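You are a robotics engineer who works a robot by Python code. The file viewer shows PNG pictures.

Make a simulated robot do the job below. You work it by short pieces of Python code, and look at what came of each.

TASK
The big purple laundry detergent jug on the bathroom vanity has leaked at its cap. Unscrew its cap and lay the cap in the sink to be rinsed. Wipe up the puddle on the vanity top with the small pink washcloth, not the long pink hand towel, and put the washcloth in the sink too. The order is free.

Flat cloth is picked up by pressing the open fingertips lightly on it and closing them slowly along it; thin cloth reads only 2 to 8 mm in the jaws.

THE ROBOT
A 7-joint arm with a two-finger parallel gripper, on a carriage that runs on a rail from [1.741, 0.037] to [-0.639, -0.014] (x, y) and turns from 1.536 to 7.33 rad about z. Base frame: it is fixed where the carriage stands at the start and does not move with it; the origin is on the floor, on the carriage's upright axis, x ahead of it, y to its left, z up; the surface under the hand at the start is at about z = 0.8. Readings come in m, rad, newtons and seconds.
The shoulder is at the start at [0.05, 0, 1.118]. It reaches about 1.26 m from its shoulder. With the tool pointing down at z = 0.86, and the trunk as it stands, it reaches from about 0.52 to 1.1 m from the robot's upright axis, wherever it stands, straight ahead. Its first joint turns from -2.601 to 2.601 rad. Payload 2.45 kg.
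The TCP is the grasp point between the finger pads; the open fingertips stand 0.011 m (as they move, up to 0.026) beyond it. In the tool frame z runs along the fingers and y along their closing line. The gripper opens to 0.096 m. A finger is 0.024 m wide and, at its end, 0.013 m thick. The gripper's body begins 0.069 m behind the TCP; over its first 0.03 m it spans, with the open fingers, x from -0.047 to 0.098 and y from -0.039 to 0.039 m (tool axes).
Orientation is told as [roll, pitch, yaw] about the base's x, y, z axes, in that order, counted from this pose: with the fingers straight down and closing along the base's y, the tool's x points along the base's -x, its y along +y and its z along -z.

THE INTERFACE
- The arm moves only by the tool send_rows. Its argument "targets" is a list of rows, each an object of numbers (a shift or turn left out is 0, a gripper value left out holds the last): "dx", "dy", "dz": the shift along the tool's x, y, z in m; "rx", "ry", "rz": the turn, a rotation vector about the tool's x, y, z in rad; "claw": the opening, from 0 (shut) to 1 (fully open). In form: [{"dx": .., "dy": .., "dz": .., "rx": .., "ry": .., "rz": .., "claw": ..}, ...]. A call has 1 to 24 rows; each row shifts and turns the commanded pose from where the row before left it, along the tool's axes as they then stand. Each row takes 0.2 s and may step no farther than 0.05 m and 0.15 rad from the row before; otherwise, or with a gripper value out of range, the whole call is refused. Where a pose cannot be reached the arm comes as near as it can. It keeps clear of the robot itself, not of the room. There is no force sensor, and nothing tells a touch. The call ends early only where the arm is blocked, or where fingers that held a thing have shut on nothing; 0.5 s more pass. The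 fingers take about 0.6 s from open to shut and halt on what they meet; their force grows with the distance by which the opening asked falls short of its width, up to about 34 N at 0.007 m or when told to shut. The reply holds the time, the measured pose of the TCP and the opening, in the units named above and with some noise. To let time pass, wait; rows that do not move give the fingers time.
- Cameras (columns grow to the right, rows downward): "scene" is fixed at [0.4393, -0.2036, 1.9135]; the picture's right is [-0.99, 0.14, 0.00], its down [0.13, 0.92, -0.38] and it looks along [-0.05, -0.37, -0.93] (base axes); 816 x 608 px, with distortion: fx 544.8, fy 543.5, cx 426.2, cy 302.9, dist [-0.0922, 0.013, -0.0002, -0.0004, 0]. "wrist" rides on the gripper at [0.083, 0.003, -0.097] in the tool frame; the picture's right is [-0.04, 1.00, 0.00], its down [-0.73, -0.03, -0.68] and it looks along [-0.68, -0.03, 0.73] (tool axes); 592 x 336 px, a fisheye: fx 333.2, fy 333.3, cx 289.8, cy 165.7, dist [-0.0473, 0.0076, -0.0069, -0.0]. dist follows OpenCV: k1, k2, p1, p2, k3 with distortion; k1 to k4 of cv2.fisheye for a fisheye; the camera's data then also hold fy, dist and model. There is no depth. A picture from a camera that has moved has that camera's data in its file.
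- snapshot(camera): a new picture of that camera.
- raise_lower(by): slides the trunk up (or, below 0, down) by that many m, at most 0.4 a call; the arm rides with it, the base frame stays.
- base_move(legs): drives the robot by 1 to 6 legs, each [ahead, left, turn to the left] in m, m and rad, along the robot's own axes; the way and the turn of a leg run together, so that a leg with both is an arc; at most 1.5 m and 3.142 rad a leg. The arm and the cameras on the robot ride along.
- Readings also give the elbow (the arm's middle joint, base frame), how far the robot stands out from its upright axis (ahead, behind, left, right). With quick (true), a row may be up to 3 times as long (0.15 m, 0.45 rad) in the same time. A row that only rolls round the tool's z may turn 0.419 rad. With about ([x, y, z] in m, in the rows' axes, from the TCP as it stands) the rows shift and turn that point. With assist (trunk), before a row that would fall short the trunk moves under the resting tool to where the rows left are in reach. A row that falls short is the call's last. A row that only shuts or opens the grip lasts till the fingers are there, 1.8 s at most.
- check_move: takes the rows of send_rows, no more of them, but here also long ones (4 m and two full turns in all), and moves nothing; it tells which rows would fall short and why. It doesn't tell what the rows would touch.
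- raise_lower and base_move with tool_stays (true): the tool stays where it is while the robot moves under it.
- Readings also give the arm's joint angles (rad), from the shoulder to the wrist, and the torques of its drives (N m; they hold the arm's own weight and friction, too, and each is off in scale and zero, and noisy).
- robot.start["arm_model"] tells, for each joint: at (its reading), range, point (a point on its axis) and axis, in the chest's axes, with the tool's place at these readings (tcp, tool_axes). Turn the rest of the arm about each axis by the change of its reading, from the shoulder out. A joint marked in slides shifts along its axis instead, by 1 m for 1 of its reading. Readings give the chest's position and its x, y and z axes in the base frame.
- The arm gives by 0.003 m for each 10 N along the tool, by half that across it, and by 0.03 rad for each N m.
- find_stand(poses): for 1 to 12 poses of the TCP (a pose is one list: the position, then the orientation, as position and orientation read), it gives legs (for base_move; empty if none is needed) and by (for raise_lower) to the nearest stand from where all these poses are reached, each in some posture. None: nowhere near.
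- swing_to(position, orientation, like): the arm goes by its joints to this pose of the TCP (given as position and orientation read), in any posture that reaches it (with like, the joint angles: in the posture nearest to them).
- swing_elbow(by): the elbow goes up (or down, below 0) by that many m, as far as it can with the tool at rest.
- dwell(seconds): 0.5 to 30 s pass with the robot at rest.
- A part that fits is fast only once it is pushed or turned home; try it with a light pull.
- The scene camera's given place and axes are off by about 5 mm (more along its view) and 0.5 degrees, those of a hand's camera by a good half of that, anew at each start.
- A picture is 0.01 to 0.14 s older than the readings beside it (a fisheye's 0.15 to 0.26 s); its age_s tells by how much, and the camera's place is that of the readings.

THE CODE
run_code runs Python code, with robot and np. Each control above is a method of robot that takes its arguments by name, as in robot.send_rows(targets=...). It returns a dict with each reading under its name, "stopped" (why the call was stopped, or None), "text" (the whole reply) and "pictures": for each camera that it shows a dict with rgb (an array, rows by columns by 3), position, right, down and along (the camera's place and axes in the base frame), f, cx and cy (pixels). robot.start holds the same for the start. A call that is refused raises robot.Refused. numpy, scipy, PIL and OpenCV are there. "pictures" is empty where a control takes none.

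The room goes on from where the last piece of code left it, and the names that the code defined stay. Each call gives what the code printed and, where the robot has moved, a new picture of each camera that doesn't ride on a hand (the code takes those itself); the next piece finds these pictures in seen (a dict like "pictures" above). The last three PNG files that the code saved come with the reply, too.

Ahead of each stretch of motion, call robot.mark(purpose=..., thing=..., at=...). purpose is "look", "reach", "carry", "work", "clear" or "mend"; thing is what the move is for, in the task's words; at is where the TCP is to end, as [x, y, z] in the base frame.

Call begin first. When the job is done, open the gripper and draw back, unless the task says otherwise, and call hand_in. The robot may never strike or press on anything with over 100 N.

Request:
begin()

```text
The code runs in /workdir/runs/start0.
t: 0.0
position: [0.1806, -0.6353, 1.1939]
orientation: [0.0, -0.001, 0.0]
gripper_width: 0.0956
joint angles: [1.367, 1.995, 0.126, 0.126, 0.0, -1.995, -1.367]
joint torques: [-0.22, 20.3, 17.24, 12.33, 0.06, -0.03, -0.01]
elbow: [0.1619, -0.5446, 1.3691]
trunk travel left (down, up): [-0.623, 0.087]
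robot x, y, heading: [0.0006, -0.0032, 0.005]
stands out: [1.953, 0.851, 0.249, 0.704]
chest position: [0.0003, -0.0002, 1.1182]
chest axes: [[1.0, 0.0, 0.0], [0.0, 1.0, 0.0], [0.0, 0.0, 1.0]]
at 0 s; pictures: scene
```

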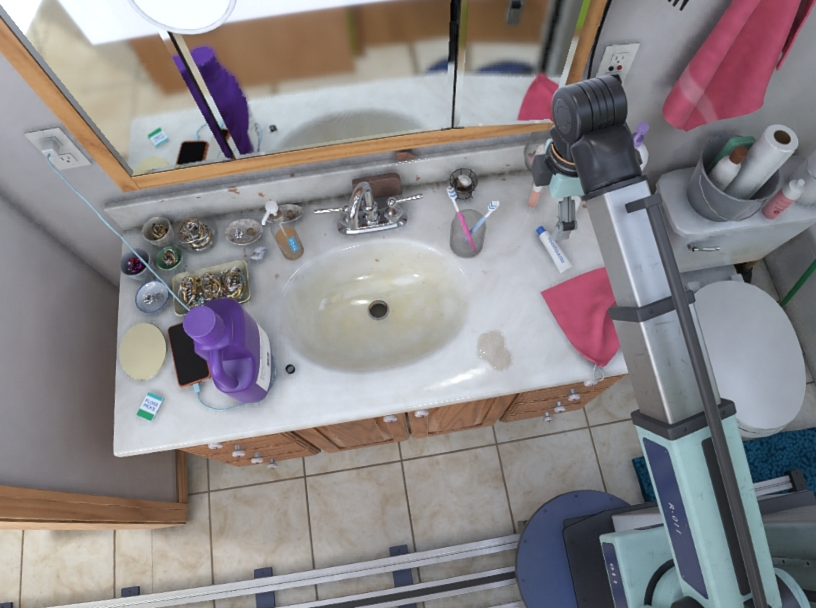

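```python
import json, cv2
from PIL import Image
s=robot.start
for k,v in s.items():
    if k!='pictures': print(k, ':', v)
for k,v in s['pictures'].items():
    print(k,{a:b for a,b in v.items() if a!='rgb'})
w=robot.snapshot(camera='wrist')
print(w['text'])
print({a:b for a,b in w['pictures']['wrist'].items() if a!='rgb'})
Image.fromarray(w['pictures']['wrist']['rgb']).resize((1184,672),Image.LANCZOS).save('w0.png')
sc=s['pictures']['scene']['rgb']
Image.fromarray(sc).crop((90,200,350,460)).resize((1040,1040),Image.LANCZOS).save('s_jug.png')
Image.fromarray(sc).crop((420,150,680,410)).resize((1040,1040),Image.LANCZOS).save('s_cloth.png')
```

```text
stopped : None
text : t: 0.0
position: [0.1806, -0.6353, 1.1939]
orientation: [0.0, -0.001, 0.0]
gripper_width: 0.0956
joint angles: [1.367, 1.995, 0.126, 0.126, 0.0, -1.995, -1.367]
joint torques: [-0.22, 20.3, 17.24, 12.33, 0.06, -0.03, -0.01]
elbow: [0.1619, -0.5446, 1.3691]
trunk travel left (down, up): [-0.623, 0.087]
robot x, y, heading: [0.0006, -0.0032, 0.005]
stands out: [1.953, 0.851, 0.249, 0.704]
chest position: [0.0003, -0.0002, 1.1182]
chest axes: [[1.0, 0.0, 0.0], [0.0, 1.0, 0.0], [0.0, 0.0, 1.0]]
t : 0.0
position : [0.1806, -0.6353, 1.1939]
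orientation : [0.0, -0.001, 0.0]
gripper_width : 0.0956
joint angles : [1.367, 1.995, 0.126, 0.126, 0.0, -1.995, -1.367]
joint torques : [-0.22, 20.3, 17.24, 12.33, 0.06, -0.03, -0.01]
elbow : [0.1619, -0.5446, 1.3691]
trunk travel left (down, up) : [-0.623, 0.087]
robot x, y, heading : [0.0006, -0.0032, 0.005]
stands out : [1.953, 0.851, 0.249, 0.704]
chest position : [0.0003, -0.0002, 1.1182]
chest axes : [[1.0, 0.0, 0.0], [0.0, 1.0, 0.0], [0.0, 0.0, 1.0]]
arm_model : {'at': [1.36729, 1.99456, 0.12549, 0.12549, 0.0, -1.99456, -1.36747], 'range': [[-2.56563, 2.56563], [0.66323, 2.40855], [0.0, 0.29671], [0.0, 0.29671], [-2.86234, 2.86234], [-2.00713, 2.00713], [-3.00197, 3.00197]], 'point': [[0.05, 0.0, -0.13], [0.05, 0.0, 0.0], [0.1357, -0.4155, 0.1914], [0.1625, -0.5453, 0.2512], [0.1625, -0.5453, 0.2512], [0.1809, -0.6346, 0.2923], [0.1809, -0.6346, 0.2273]], 'axis': [[0.0, 0.0, -1.0], [-0.9794, -0.202, 0.0], [0.1842, -0.8927, 0.4112], [0.1842, -0.8927, 0.4112], [0.1842, -0.8927, 0.4112], [-0.9794, -0.202, 0.0001], [-0.0001, 0.0, -1.0]], 'slides': [False, False, True, True, False, False, False], 'tcp': [0.1809, -0.6346, 0.0757], 'tool_axes': [[-1.0, 0.0, 0.0001], [0.0, 1.0, 0.0], [-0.0001, 0.0, -1.0]]}
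scene {'position': array([ 0.4393, -0.2036,  1.9135]), 'right': array([-0.99  ,  0.1411,  0.    ]), 'down': array([ 0.1307,  0.9169, -0.3771]), 'along': array([-0.0532, -0.3734, -0.9262]), 'f': 544.8, 'cx': 426.2, 'cy': 302.9, 'fy': 543.5, 'dist': array([-0.0922,  0.013 , -0.0002, -0.0004,  0.    ]), 'model': 'radial', 'age_s': 0.085}
wrist {'position': array([ 0.0986, -0.6309,  1.2924]), 'right': array([0.0412, 0.9992, 0.0014]), 'down': array([ 0.7342, -0.0313,  0.6782]), 'along': array([ 0.6777, -0.0269, -0.7348]), 'f': 333.2, 'cx': 289.8, 'cy': 165.7, 'fy': 333.3, 'dist': array([-0.0473,  0.0076, -0.0069, -0.    ]), 'model': 'fisheye', 'age_s': 0.192}
taken
{'position': array([ 0.0986, -0.6309,  1.2924]), 'right': array([0.0412, 0.9992, 0.0014]), 'down': array([ 0.7342, -0.0313,  0.6782]), 'along': array([ 0.6777, -0.0269, -0.7348]), 'f': 333.2, 'cx': 289.8, 'cy': 165.7, 'fy': 333.3, 'dist': array([-0.0473,  0.0076, -0.0069, -0.    ]), 'model': 'fisheye', 'age_s': 0.192}
at 0 s; pictures: w0.png, s_jug.png, s_cloth.png
```

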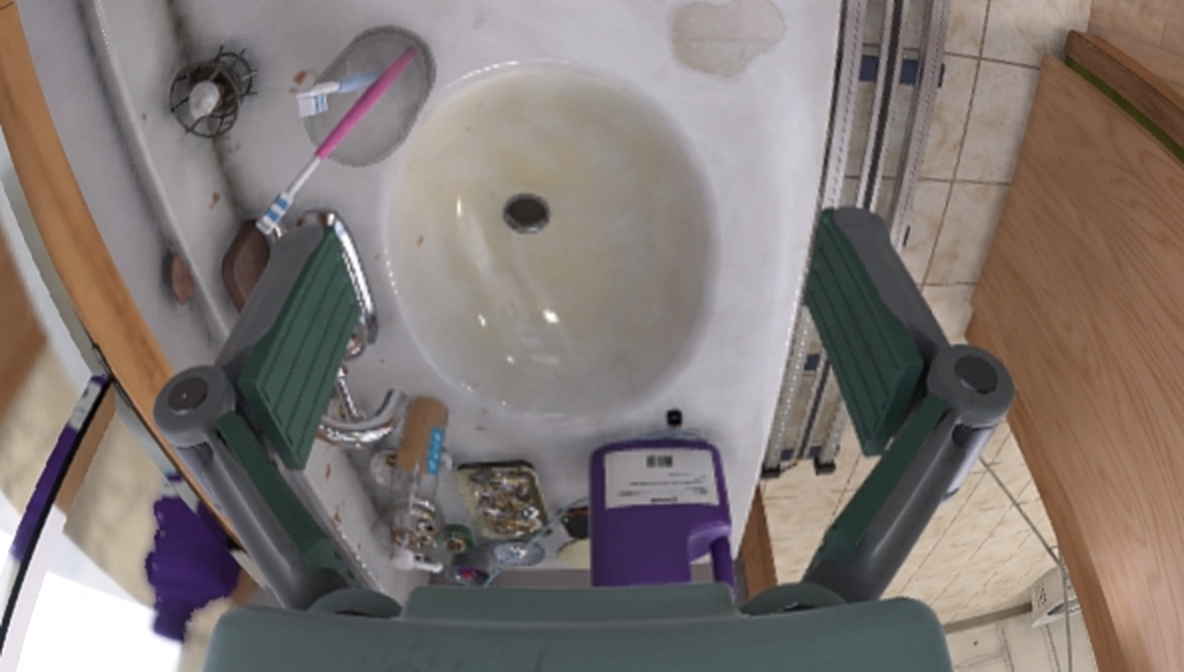

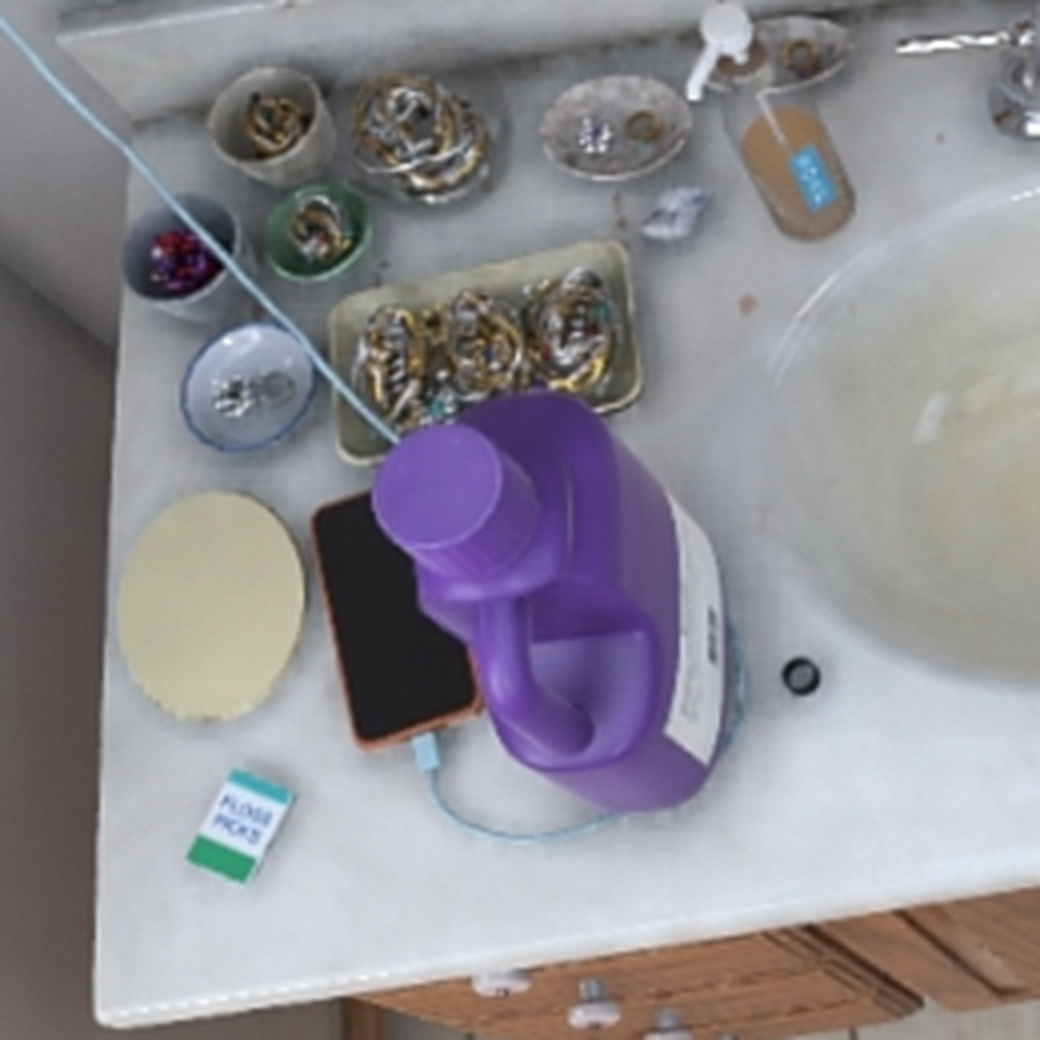

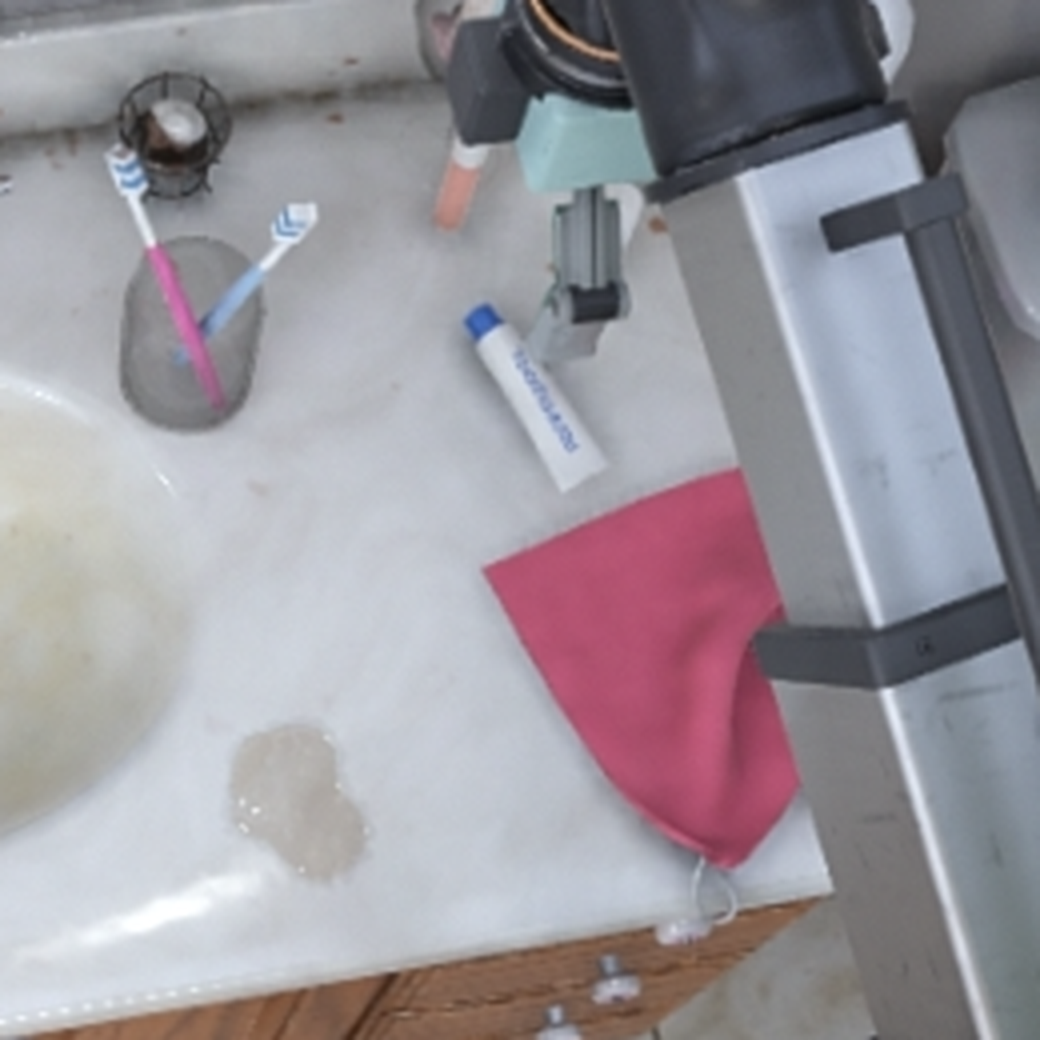

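```python
from scipy.spatial.transform import Rotation as Rot
def camR(c): return np.stack([c['right'],c['down'],c['along']],1).astype(float)
def K(c): return np.array([[c['f'],0,c['cx']],[0,c['fy'],c['cy']],[0,0,1.]])
def ray(c,u,v):
    p=np.array([[[u,v]]],float)
    if c['model']=='fisheye': n=cv2.fisheye.undistortPoints(p,K(c),np.array(c['dist'],float))[0,0]
    else: n=cv2.undistortPoints(p,K(c),np.array(c['dist'],float))[0,0]
    d=camR(c)@np.array([n[0],n[1],1.]); return np.array(c['position'],float),d/np.linalg.norm(d)
def onz(c,u,v,z):
    o,d=ray(c,u,v); return o+d*(z-o[2])/d[2]
def proj(c,P):
    P=np.atleast_2d(np.array(P,float)); X=(P-c['position'])@camR(c)
    if c['model']=='fisheye': q,_=cv2.fisheye.projectPoints(X[None],np.zeros(3),np.zeros(3),K(c),np.array(c['dist'],float))
    else: q,_=cv2.projectPoints(X,np.zeros(3),np.zeros(3),K(c),np.array(c['dist'],float))
    return q.reshape(-1,2)
def tri(*obs):
    A=np.zeros((3,3));b=np.zeros(3);rs=[]
    for c,u,v in obs:
        o,d=ray(c,u,v);M=np.eye(3)-np.outer(d,d);A+=M;b+=M@o;rs.append((o,M))
    p=np.linalg.solve(A,b); return p.round(4),[round(float(np.linalg.norm(M@(p-o))),4) for o,M in rs]
def crop(c,box,name,sc=4):
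    im=Image.fromarray(c['rgb']).crop(box); im.resize((im.width*sc,im.height*sc),Image.LANCZOS).save(name)
S0=s['pictures']['scene'];W0=w['pictures']['wrist']
print('drain',tri((S0,378,309.5),(W0,263,106.5)))
print('black ring',tri((S0,290,369),(W0,336.5,208)))
print('puddle',tri((S0,494,350),(W0,363,18)))
print('brown spot',tri((S0,276.5,275.5),(W0,240,213.5)))
print('brown spot sink',tri((S0,377,260),(W0,209.5,120)))
print('pink brush end',tri((S0,474.5,251),(W0,207,25)))
print('label corners', tri((S0,267,390),(W0,355,224.5)), tri((S0,256,382.5),(W0,359.5,251)),tri((S0,257,322.5),(W0,302.5,253)))
for n,(u,v) in dict(FL=(114,455),FR=(627,372),BL=(123,232),clothA=(541,292),clothB=(604,267),clothC=(602,366),clothD=(620,346),tpA=(539,228),tpB=(566,269),cup=(466,245),sinkL=(281,313),sinkR=(468,298),sinkF=(380,372),sinkB=(370,240),pud=(494,350)).items():
    print(n,onz(S0,u,v,0.8).round(3))
# top-down rectified
def ortho(c,x0,x1,y0,y1,z,res=0.001):
    xs=np.arange(x1,x0,-res);ys=np.arange(y0,y1,res)
    X,Y=np.meshgrid(xs,ys);q=proj(c,np.stack([X.ravel(),Y.ravel(),np.full(X.size,z)],1)).astype(np.float32)
    im=cv2.remap(c['rgb'],q[:,0].reshape(X.shape),q[:,1].reshape(X.shape),cv2.INTER_CUBIC)
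    return im
def grid(im,x0,x1,y0,y1,res,step=0.05):
    im=im.copy();ov=im.copy()
    for x in np.arange(np.ceil(x0/step)*step,x1,step):
        u=int(round((x1-x)/res));cv2.line(ov,(u,0),(u,im.shape[0]),(0,255,255),1)
    for y in np.arange(np.ceil(y0/step)*step,y1,step):
        v=int(round((y-y0)/res));cv2.line(ov,(0,v),(im.shape[1],v),(0,255,255),1)
    im=cv2.addWeighted(im,.7,ov,.3,0)
    for x in np.arange(np.ceil(x0/step)*step,x1,step):
        u=int(round((x1-x)/res));cv2.putText(im,'%.2f'%x,(u-15,12),0,0.4,(255,0,0),1)
    for y in np.arange(np.ceil(y0/step)*step,y1,step):
        v=int(round((y-y0)/res));cv2.putText(im,'%.2f'%y,(0,v),0,0.4,(255,0,0),1)
    return im
def orth(c,b,z,name,res=0.001,step=0.05):
    Image.fromarray(grid(ortho(c,*b,z,res),*b,res,step)).save(name)
orth(S0,(-0.15,1.2,-1.0,-0.3),0.8,'o0.png')
```

```text
drain (array([ 0.4879, -0.7036,  0.6753]), [0.0015, 0.0015])
black ring (array([ 0.6826, -0.5448,  0.8044]), [0.003, 0.003])
puddle (array([ 0.2485, -0.5242,  0.8027]), [0.001, 0.001])
brown spot (array([ 0.7036, -0.7714,  0.7965]), [0.0024, 0.0024])
brown spot sink (array([ 0.4742, -0.809 ,  0.7364]), [0.0029, 0.0029])
pink brush end (array([ 0.2484, -0.7627,  0.8058]), [0.0008, 0.0008])
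label corners (array([ 0.728 , -0.5   ,  0.8214]), [0.0017, 0.0017]) (array([ 0.7293, -0.4981,  0.8957]), [0.0022, 0.0022]) (array([ 0.7245, -0.6243,  0.8956]), [0.0045, 0.0045])
FL [ 1.056 -0.409  0.8  ]
FR [-0.025 -0.435  0.8  ]
BL [ 1.071 -0.938  0.8  ]
clothA [ 0.118 -0.642  0.8  ]
clothB [-0.041 -0.683  0.8  ]
clothC [ 0.025 -0.456  0.8  ]
clothD [-0.026 -0.493  0.8  ]
tpA [ 0.086 -0.804  0.8  ]
tpB [ 0.048 -0.69   0.8  ]
cup [ 0.264 -0.783  0.8  ]
sinkL [ 0.696 -0.674  0.8  ]
sinkR [ 0.282 -0.651  0.8  ]
sinkF [ 0.494 -0.511  0.8  ]
sinkB [ 0.482 -0.827  0.8  ]
pud [ 0.247 -0.524  0.8  ]
at 0 s; pictures: o0.png
```

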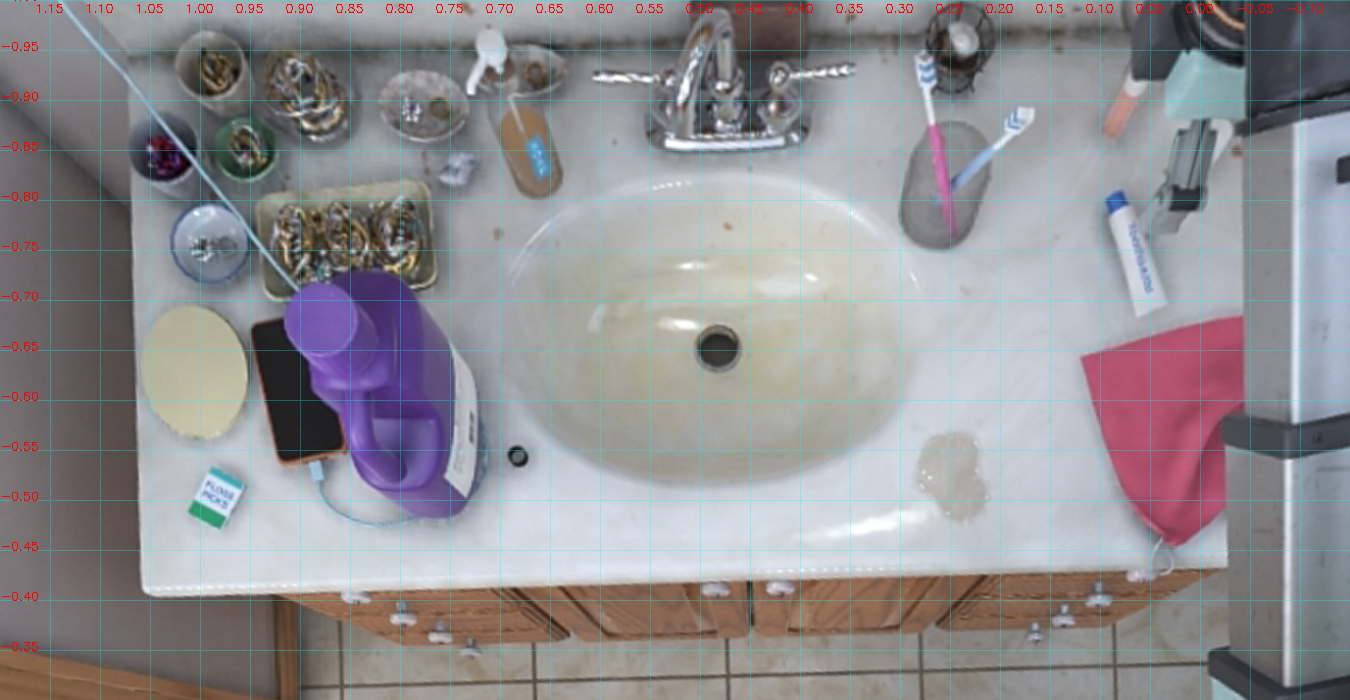

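```python
from scipy.spatial.transform import Slerp
R0=np.diag([-1.,1,-1])
def RM(rpy): return Rot.from_euler('xyz',rpy).as_matrix()@R0
def RPY(R): return Rot.from_matrix(R@R0.T).as_euler('xyz')
cmd={'p':np.array(s['position'],float),'R':RM([0,0,0])}
def rows_from(poses,p=None,R=None):
    p=cmd['p'].copy() if p is None else p;R=cmd['R'].copy() if R is None else R;rows=[]
    for q in poses:
        P,Q=np.array(q[0],float),q[1]
        d=R.T@(P-p);r=Rot.from_matrix(R.T@Q).as_rotvec()
        row=dict(zip(['dx','dy','dz','rx','ry','rz'],[float(round(x,6)) for x in list(d)+list(r)]))
        if len(q)>2 and q[2] is not None: row['claw']=float(q[2])
        rows.append(row);p,R=P,Q
    return rows
def line(P,Q=None,claw=None,v=0.04,wv=0.13,p=None,R=None,ease=True,n=None):
    p=cmd['p'] if p is None else np.array(p,float);R=cmd['R'] if R is None else R
    Q=R if Q is None else Q;P=np.array(P,float)
    rv=Rot.from_matrix(R.T@Q).as_rotvec()
    m=max(np.linalg.norm(P-p)/v,np.linalg.norm(rv)/wv)
    if n is None: n=max(1,int(np.ceil(m+(1 if ease else 0))))
    wts=np.ones(n)
    if ease and n>2: wts[0]=wts[-1]=.5
    ts=np.cumsum(wts)/wts.sum()
    return [(p+(P-p)*t,R@Rot.from_rotvec(rv*t).as_matrix(),claw) for t in ts]
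last={}
def show(r):
    print('t',r['t'],'pos',r['position'],'ori',r['orientation'],'w',r['gripper_width'],'stopped',r['stopped'])
    print('  q',r['joint angles'],'tau',r['joint torques'],'chest z',r['chest position'][2])
    print('  cmd',cmd['p'].round(4),RPY(cmd['R']).round(3),'err',(np.array(r['position'])-cmd['p']).round(4))
def run(poses,**kw):
    global last
    for i in range(0,len(poses),24):
        ch=poses[i:i+24]
        r=robot.send_rows(targets=rows_from(ch),**kw);last=r
        cmd['p'],cmd['R']=np.array(ch[-1][0],float),ch[-1][1]
        show(r)
        if r['stopped']:
            print(r['text']);break
    return r
def chk(poses): 
    print(robot.check_move(targets=rows_from(poses))['text'])
def snap(c='wrist'): return robot.snapshot(camera=c)['pictures'][c]
P=line([0.02,-0.535,0.97],RM([0,0,-1.7]))
print(len(P));chk(P)
chk([([0.02,-0.535,0.97],RM([0,0,-1.7])),([0.02,-0.535,0.81],RM([0,0,-1.7])),([0.25,-0.47,0.83],RM([0,0,-1.57])),([0.48,-0.67,0.80],RM([0,0,-1.57])),([0.77,-0.57,1.16],RM([0,0,-1.57])),([0.77,-0.57,1.06],RM([0,0,-1.57]))])
crop(W0,(280,180,400,300),'a.png',8);crop(S0,(230,320,320,420),'b.png',9)
```

```text
15
every row is in reach
every row is in reach
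at 0 s; pictures: scene, a.png, b.png
```

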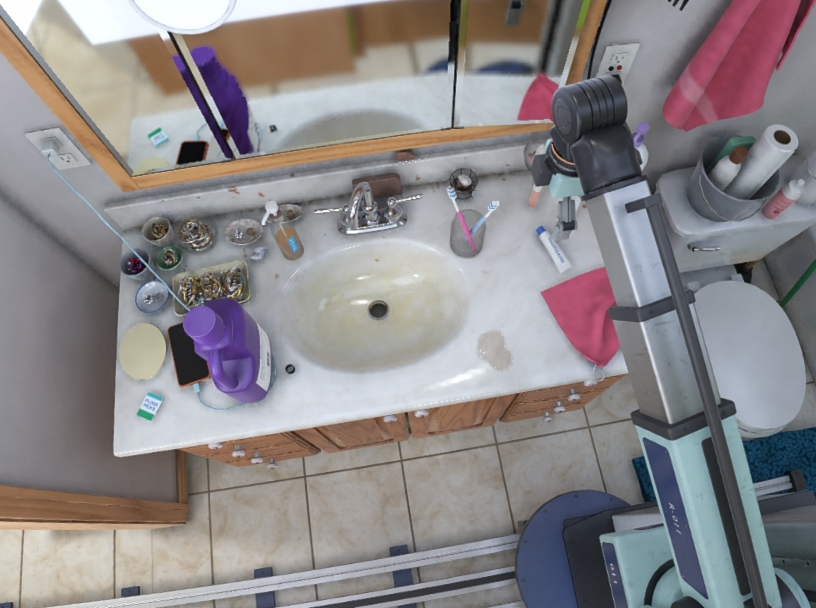

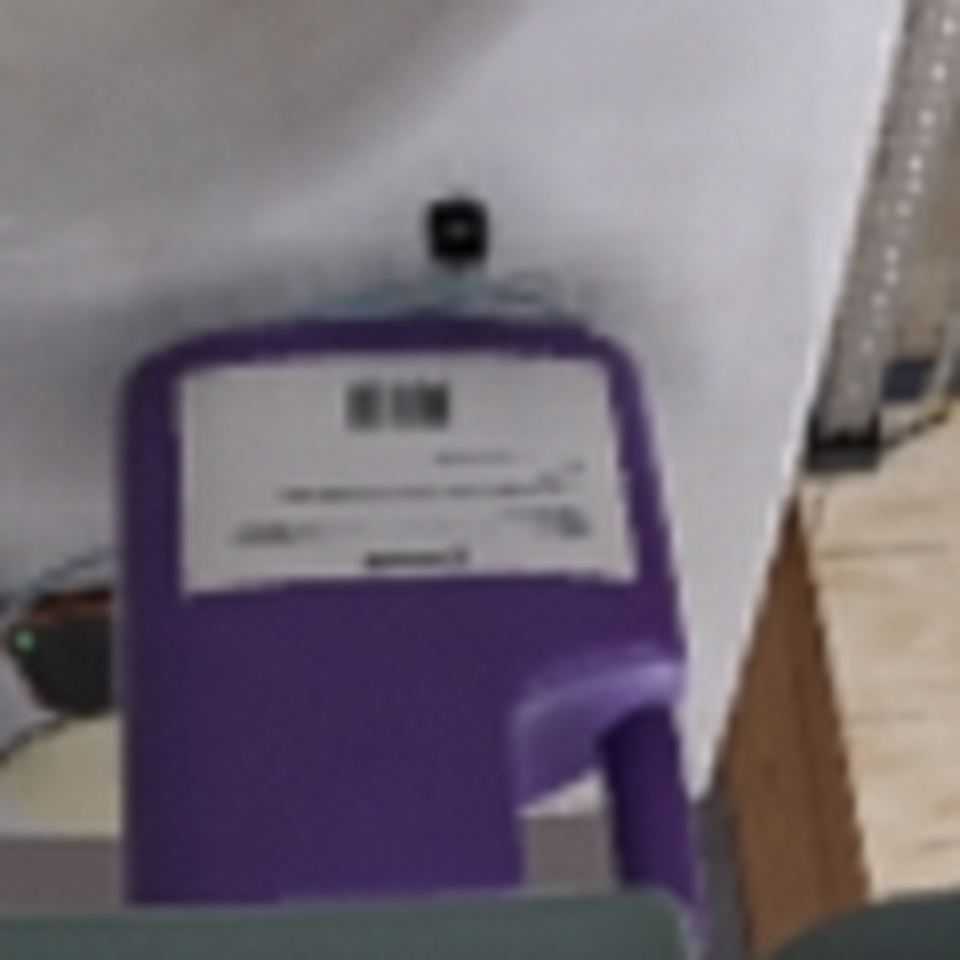

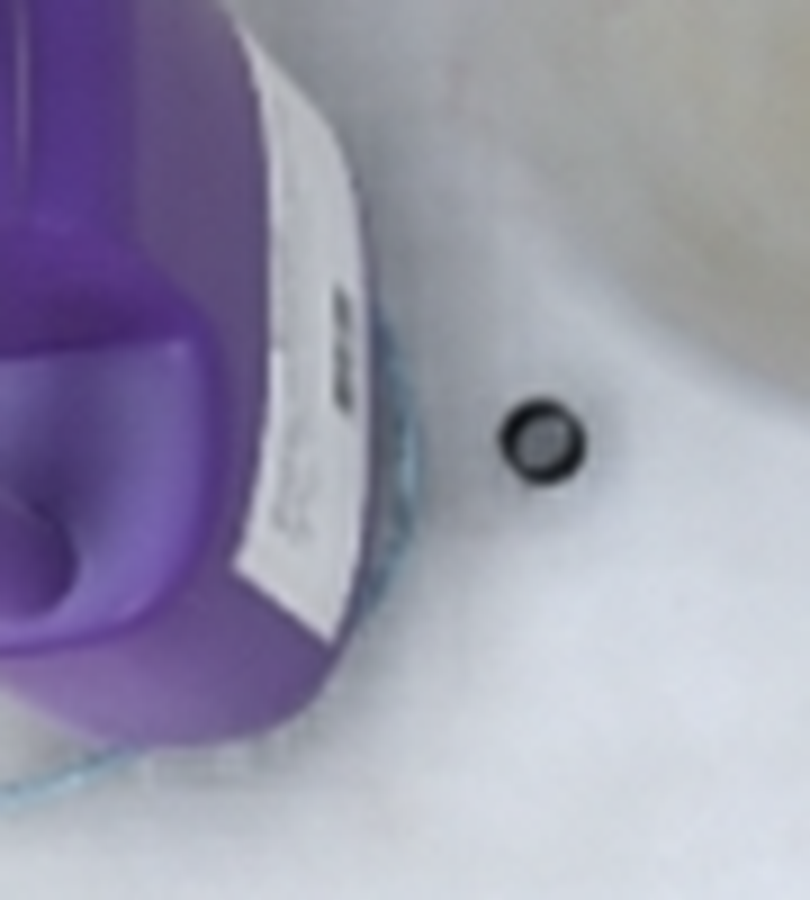

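```python
robot.mark(purpose='reach',thing='small pink washcloth',at=[0.02,-0.525,0.97])
r=run(line([0.02,-0.525,0.97],RM([0,0,-1.75]),claw=0.85,wv=0.14))
W1=snap();S1=snap('scene')
crop(W1,(0,0,592,336),'w1.png',2)
orth(S1,(-0.15,0.35,-0.8,-0.38),0.8,'o1.png',res=0.0005)
orth(W1,(-0.15,0.35,-0.8,-0.38),0.8,'o2.png',res=0.0005)
```

```text
t 3.5 pos [0.0216, -0.5245, 0.9718] ori [-0.002, 0.002, -1.747] w 0.0822 stopped None
  q [1.625, 1.702, 0.035, 0.035, 0.0, -1.705, 0.122] tau [0.35, 15.86, 6.23, 4.25, -0.02, 0.05, -0.05] chest z 1.1182
  cmd [ 0.02  -0.525  0.97 ] [ 0.    0.   -1.75] err [0.0016 0.0005 0.0018]
at 3 s; pictures: scene, w1.png, o1.png, o2.png
```

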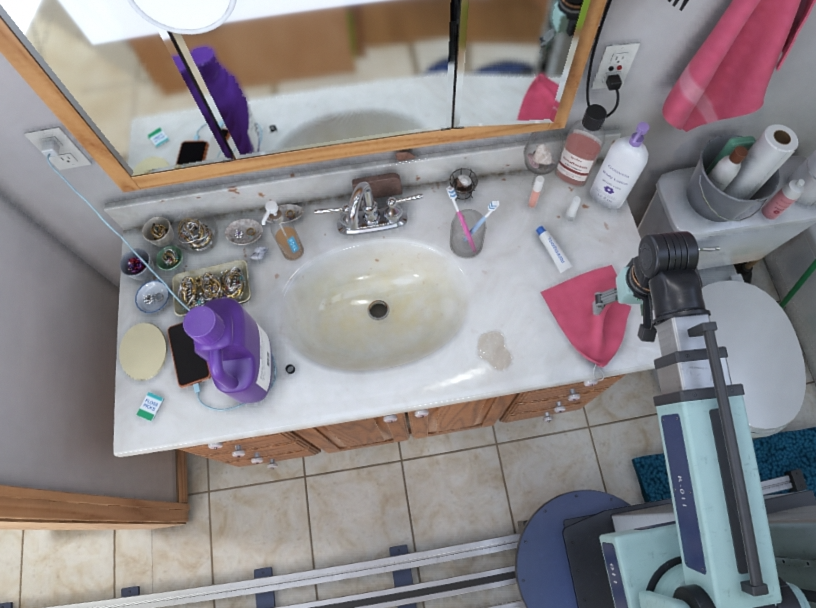

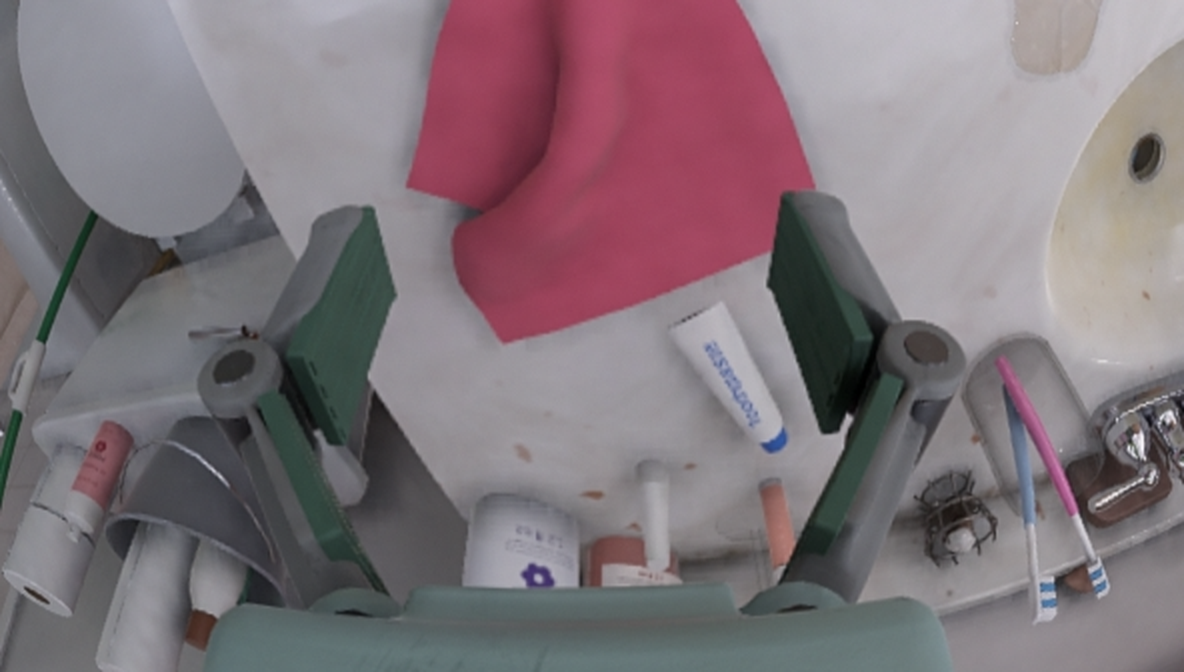

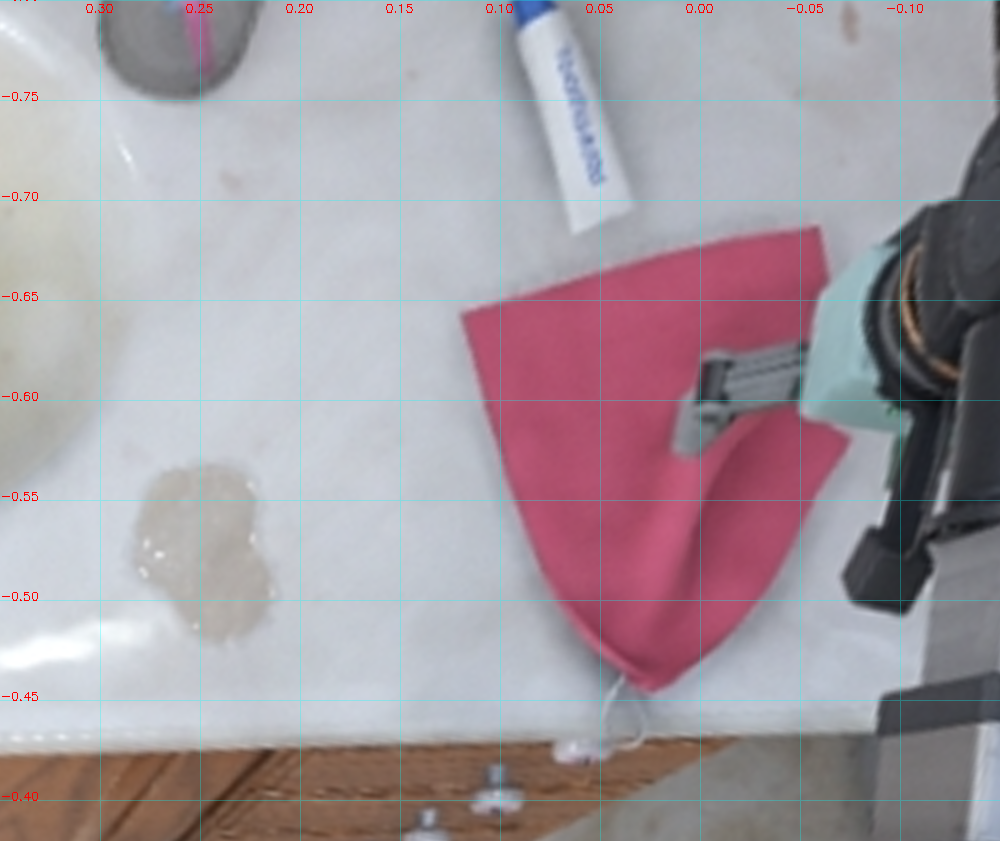

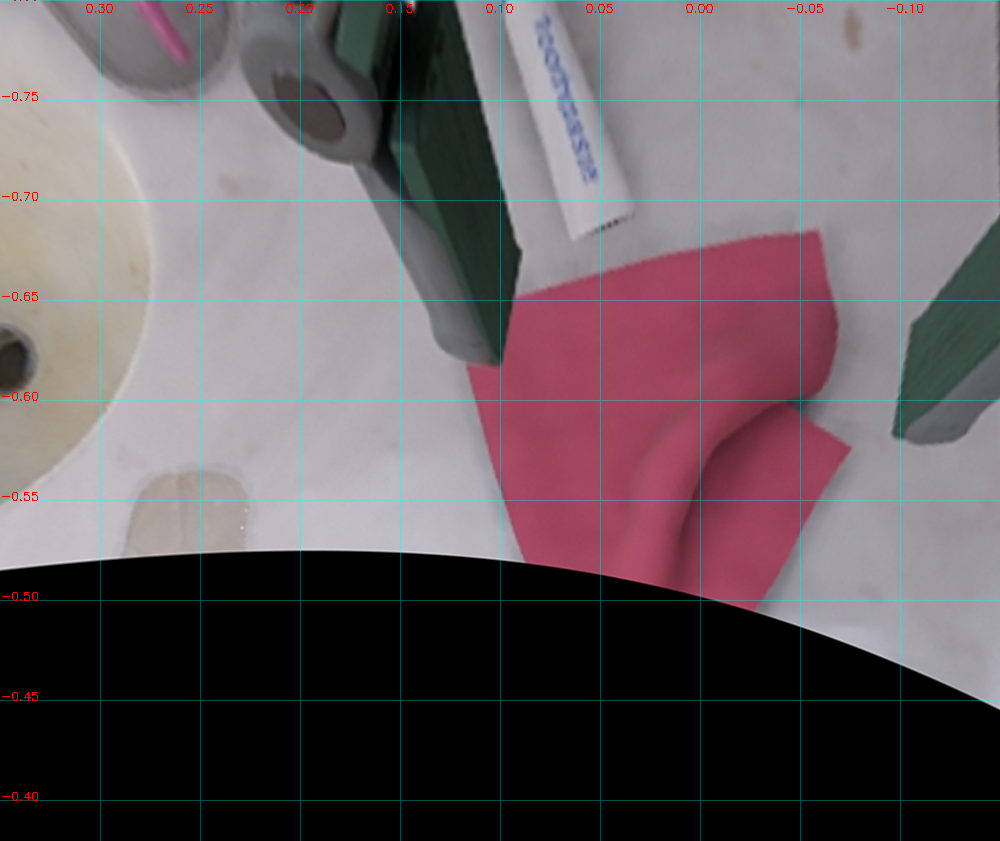

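```python
def pair(ca,pa,cb,pb,z=0.8):
    a=proj(ca,[*pa,z])[0];b=proj(cb,[*pb,z])[0];return tri((ca,*a),(cb,*b))
f=lambda u,v:(0.35-u*0.0005,-0.8+v*0.0005)
print('spot1',pair(S1,f(850,22),W1,f(853,28)))
print('spot2',pair(S1,f(231,181),W1,f(230,184)))
print('corner',pair(S1,f(820,226),W1,f(819,230)))
print('corner2',pair(S1,f(850,438),W1,f(851,447)))
print('tube',pair(S1,f(574,235),W1,f(572,240)))
print('drain',tri((S0,378,309.5),(W0,263,106.5),(W1,573.5,78.5)))
# finger tips in tool frame
def intool(c,r,u,v,y):
    o,d=ray(c,u,v);R=RM(r['orientation']);o=R.T@(o-np.array(r['position']));d=R.T@d
    return (o+d*(y-o[1])/d[1]).round(4)
for (u,v,y) in [(335,226,-.0478),(826,209,.0478),(803,288,.0478)]: print('open',intool(W0,s,u/2,v/2,y))
for (u,v,y) in [(373,207,-.0411),(396,295,-.0411),(783,192,.0411),(766,283,.0411),(335,445,-.0411),(822,433,.0411)]: print('82',intool(W1,r,u/2,v/2,y))
crop(S1,(520,245,660,385),'a.png',7);crop(W1,(180,0,440,200),'b.png',4)
```

```text
spot1 (array([-0.0779, -0.7918,  0.795 ]), [0.0006, 0.0006])
spot2 (array([ 0.2349, -0.7089,  0.7999]), [0.0007, 0.0007])
corner (array([-0.0613, -0.6886,  0.7961]), [0.0004, 0.0004])
corner2 (array([-0.0879, -0.5907,  0.7715]), [0.0002, 0.0002])
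tube (array([ 0.0635, -0.6823,  0.7986]), [0.0011, 0.0011])
drain (array([ 0.4879, -0.7012,  0.6791]), [0.001, 0.0035, 0.0035])
open [ 0.0139 -0.0478  0.009 ]
open [0.0183 0.0478 0.0019]
open [-0.0035  0.0478  0.0054]
82 [ 0.0173 -0.0411  0.0124]
82 [-0.0057 -0.0411  0.0124]
82 [0.0158 0.0411 0.0148]
82 [-0.0091  0.0411  0.0165]
82 [ 0.0008 -0.0411 -0.0341]
82 [-0.0048  0.0411 -0.03  ]
at 3 s; pictures: a.png, b.png
```

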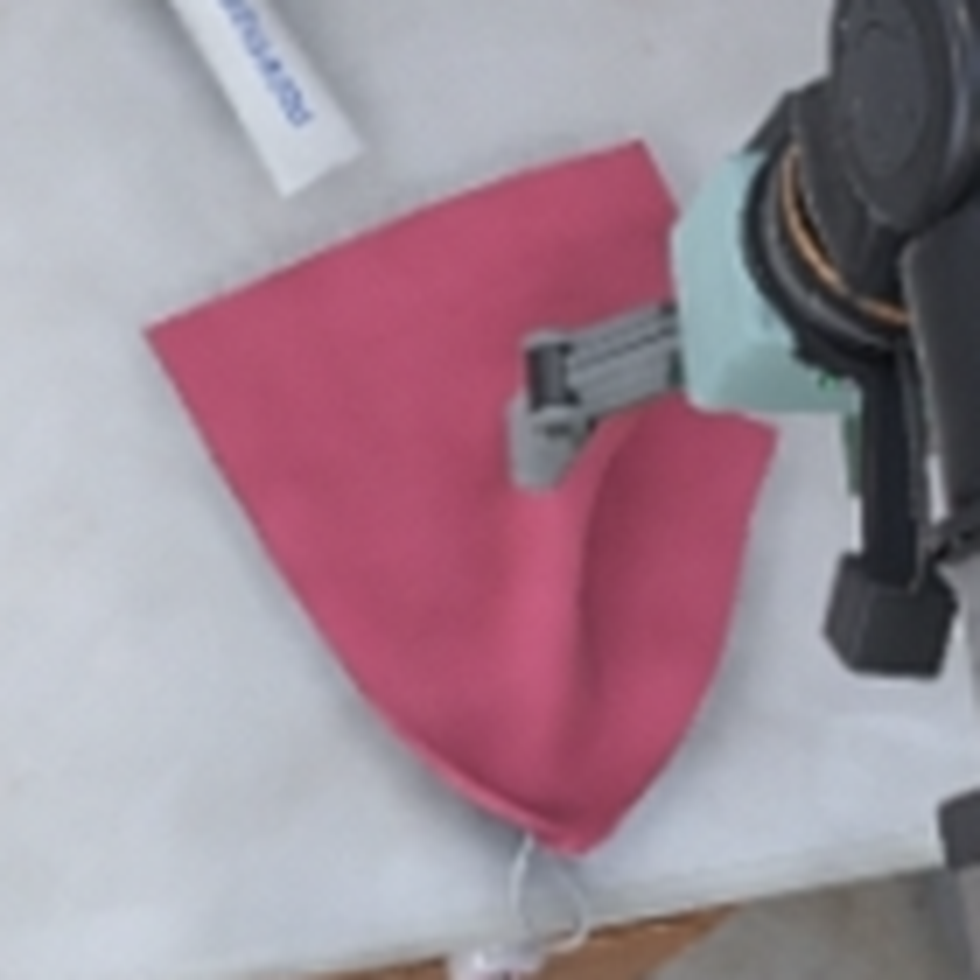

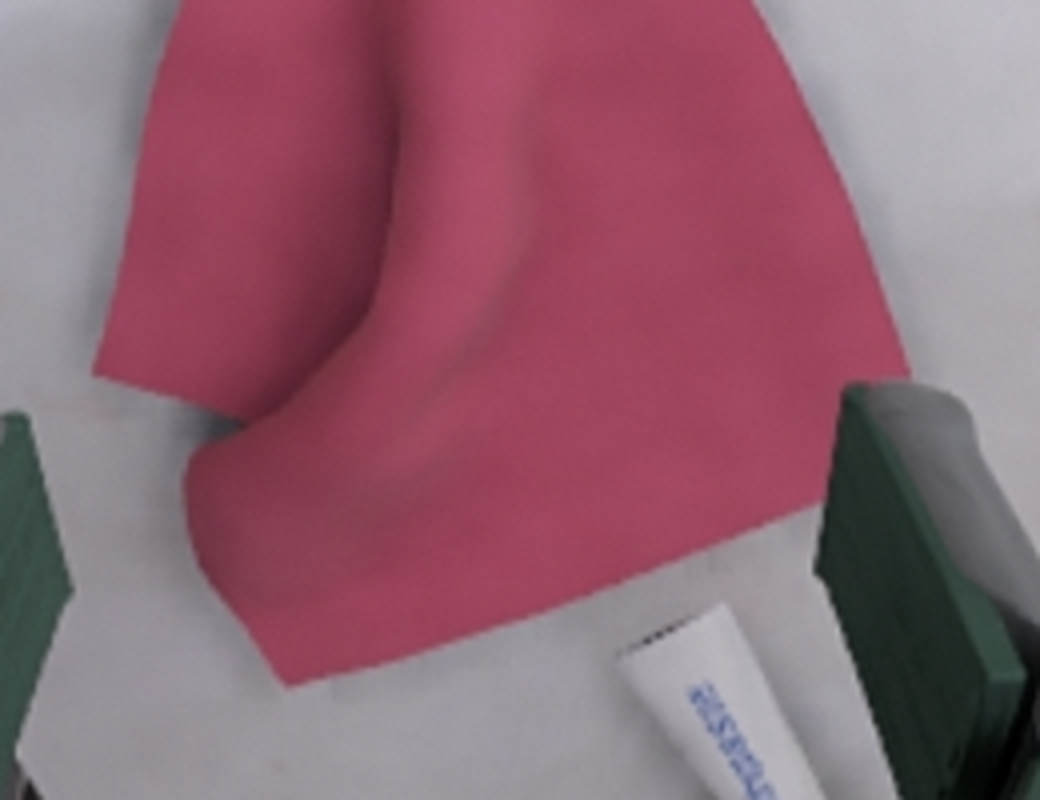

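```python
robot.mark(purpose='reach',thing='small pink washcloth',at=[0.017,-0.548,0.828])
RC=RM([0,0,-1.85])
r=run(line([0.017,-0.548,0.828],RC,claw=0.8,v=0.03))
W2=snap();r2=r
crop(W2,(0,0,592,336),'w1.png',2)
orth(W2,(-0.15,0.35,-0.8,-0.38),0.8,'o2.png',res=0.0005)
```

```text
t 5.2 pos [0.017, -0.5484, 0.8296] ori [-0.002, -0.001, -1.843] w 0.0768 stopped None
  q [1.628, 1.442, 0.047, 0.047, -0.002, -1.442, 0.216] tau [-0.18, 16.79, -5.39, -3.26, 0.06, 0.04, -0.02] chest z 1.1182
  cmd [ 0.017 -0.548  0.828] [ 0.    0.   -1.85] err [ 0.     -0.0004  0.0016]
at 5 s; pictures: scene, w1.png, o2.png
```

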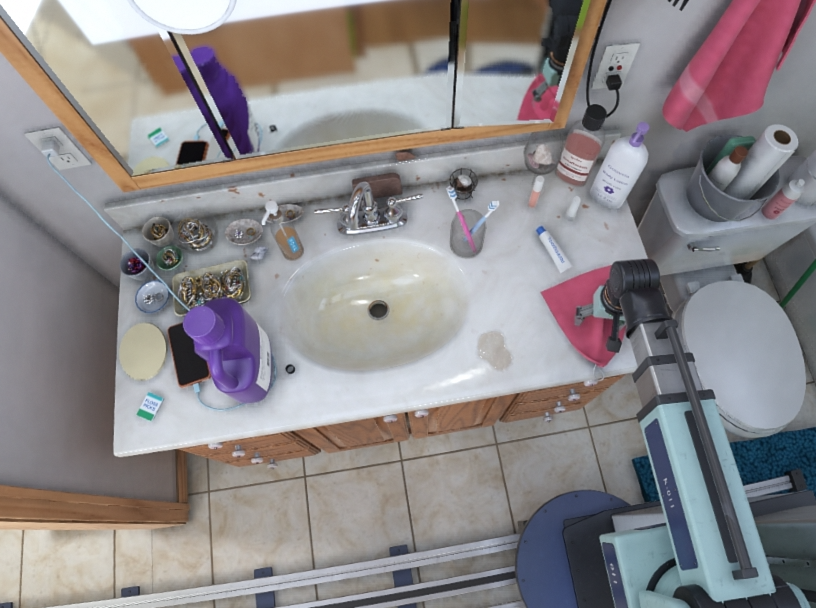

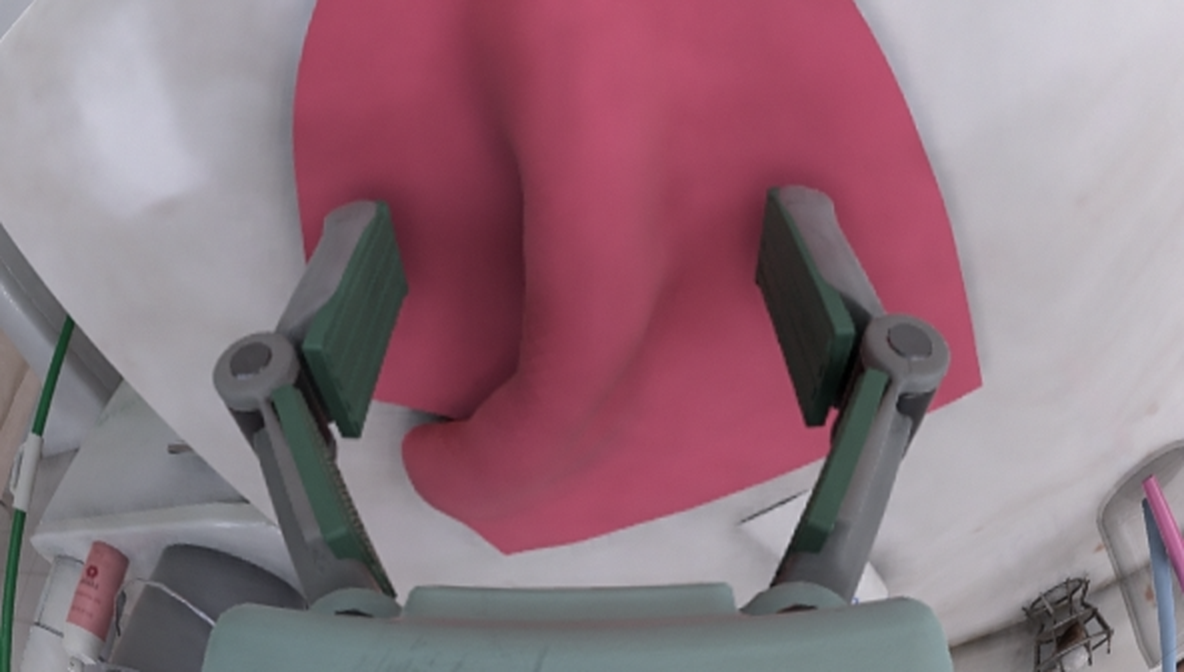

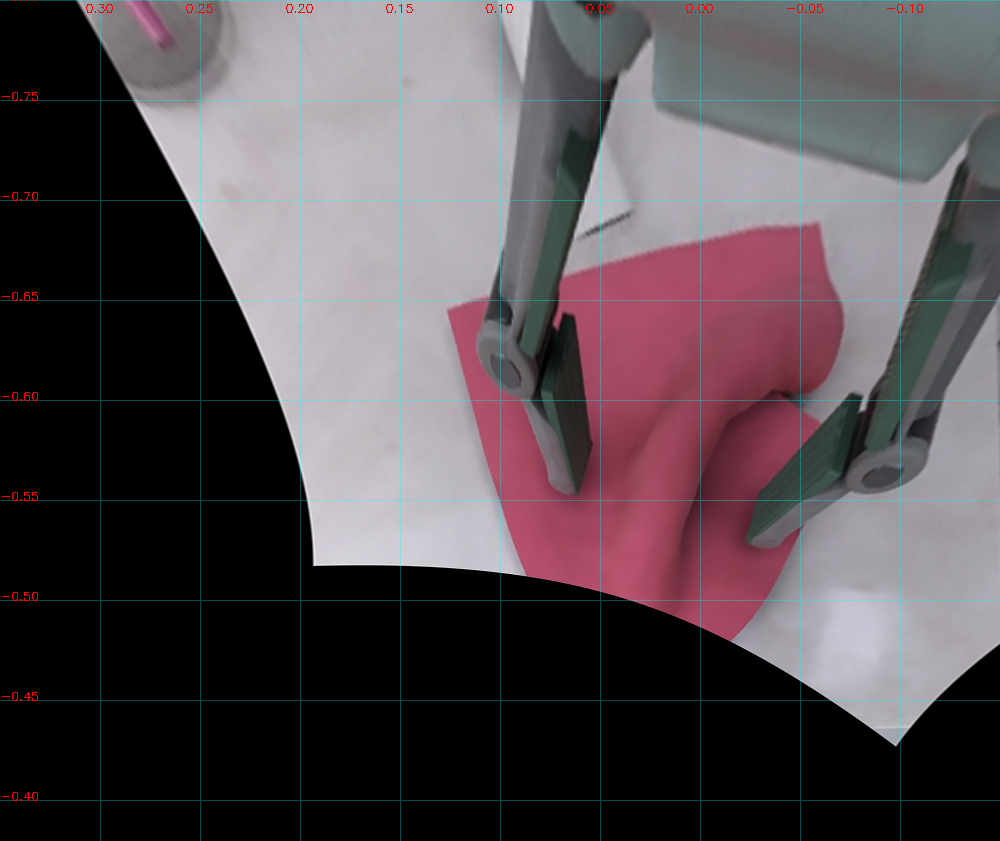

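```python
robot.mark(purpose='reach',thing='small pink washcloth',at=[0.017,-0.548,0.827])
seq=[(0.823,0.74),(0.823,0.64),(0.8245,0.52),(0.826,0.40),(0.827,0.28),(0.827,0.16),(0.827,0.0)]
r=run([([0.017,-0.548,z],RC,c) for z,c in seq]+[([0.017,-0.548,0.827],RC,0.0)])
W3=snap()
crop(W3,(0,0,592,336),'w1.png',2)
```

```text
t 12.3 pos [0.0171, -0.5467, 0.8294] ori [0.0, 0.002, -1.849] w 0.007 stopped None
  q [1.628, 1.44, 0.047, 0.047, -0.002, -1.442, 0.222] tau [0.14, 14.49, -5.34, -3.0, 0.07, -0.12, -0.03] chest z 1.1182
  cmd [ 0.017 -0.548  0.827] [ 0.    0.   -1.85] err [0.0001 0.0013 0.0024]
at 12 s; pictures: scene, w1.png
```

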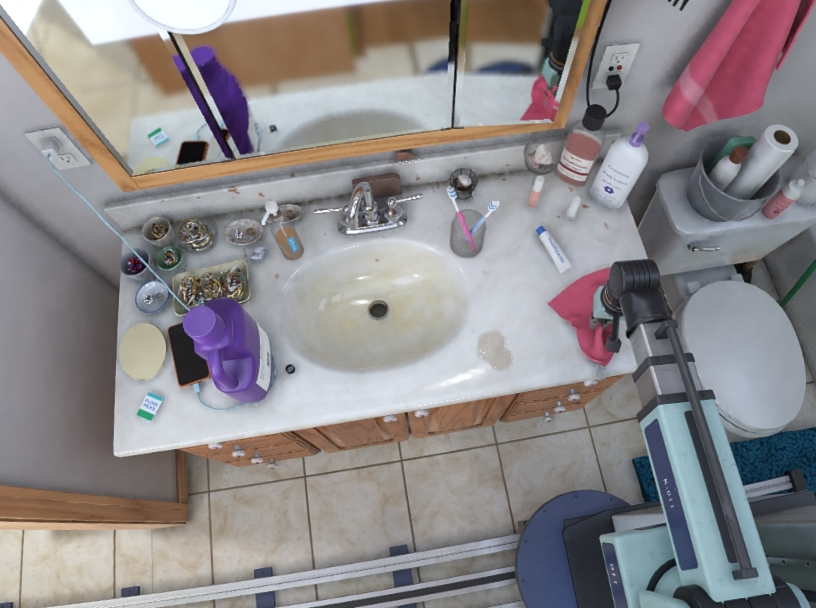

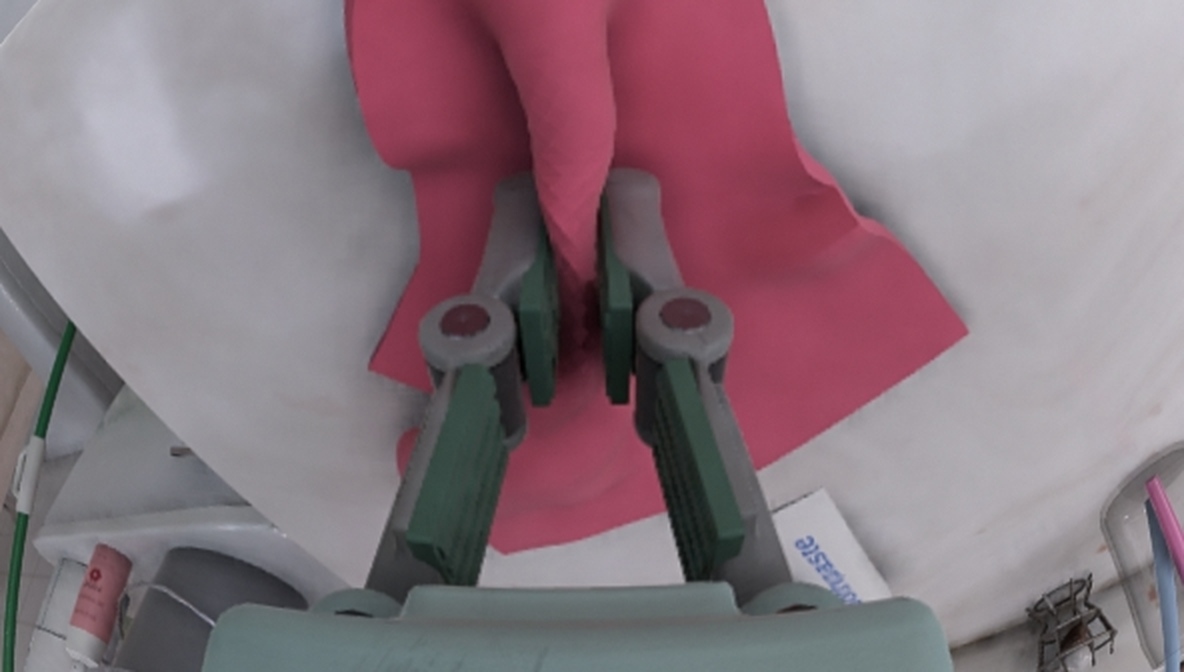

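```python
def avg(c,n=6):
    cs=[snap(c) for _ in range(n)];o=dict(cs[-1]);o['rgb']=np.mean([x['rgb'].astype(float) for x in cs],0).round().astype(np.uint8)
    for k in ['position','right','down','along']: o[k]=np.mean([x[k] for x in cs],0)
    return o
S3=avg('scene',4)
a=Image.fromarray(S1['rgb']).crop((570,335,630,395)).resize((600,600),Image.BICUBIC);b=Image.fromarray(S3['rgb']).crop((570,335,630,395)).resize((600,600),Image.BICUBIC)
Image.fromarray(np.hstack([np.array(a),np.array(b)])).save('a.png')
crop(S3,(490,40,590,140),'b.png',7)
```

```text
at 12 s; pictures: a.png, b.png
```

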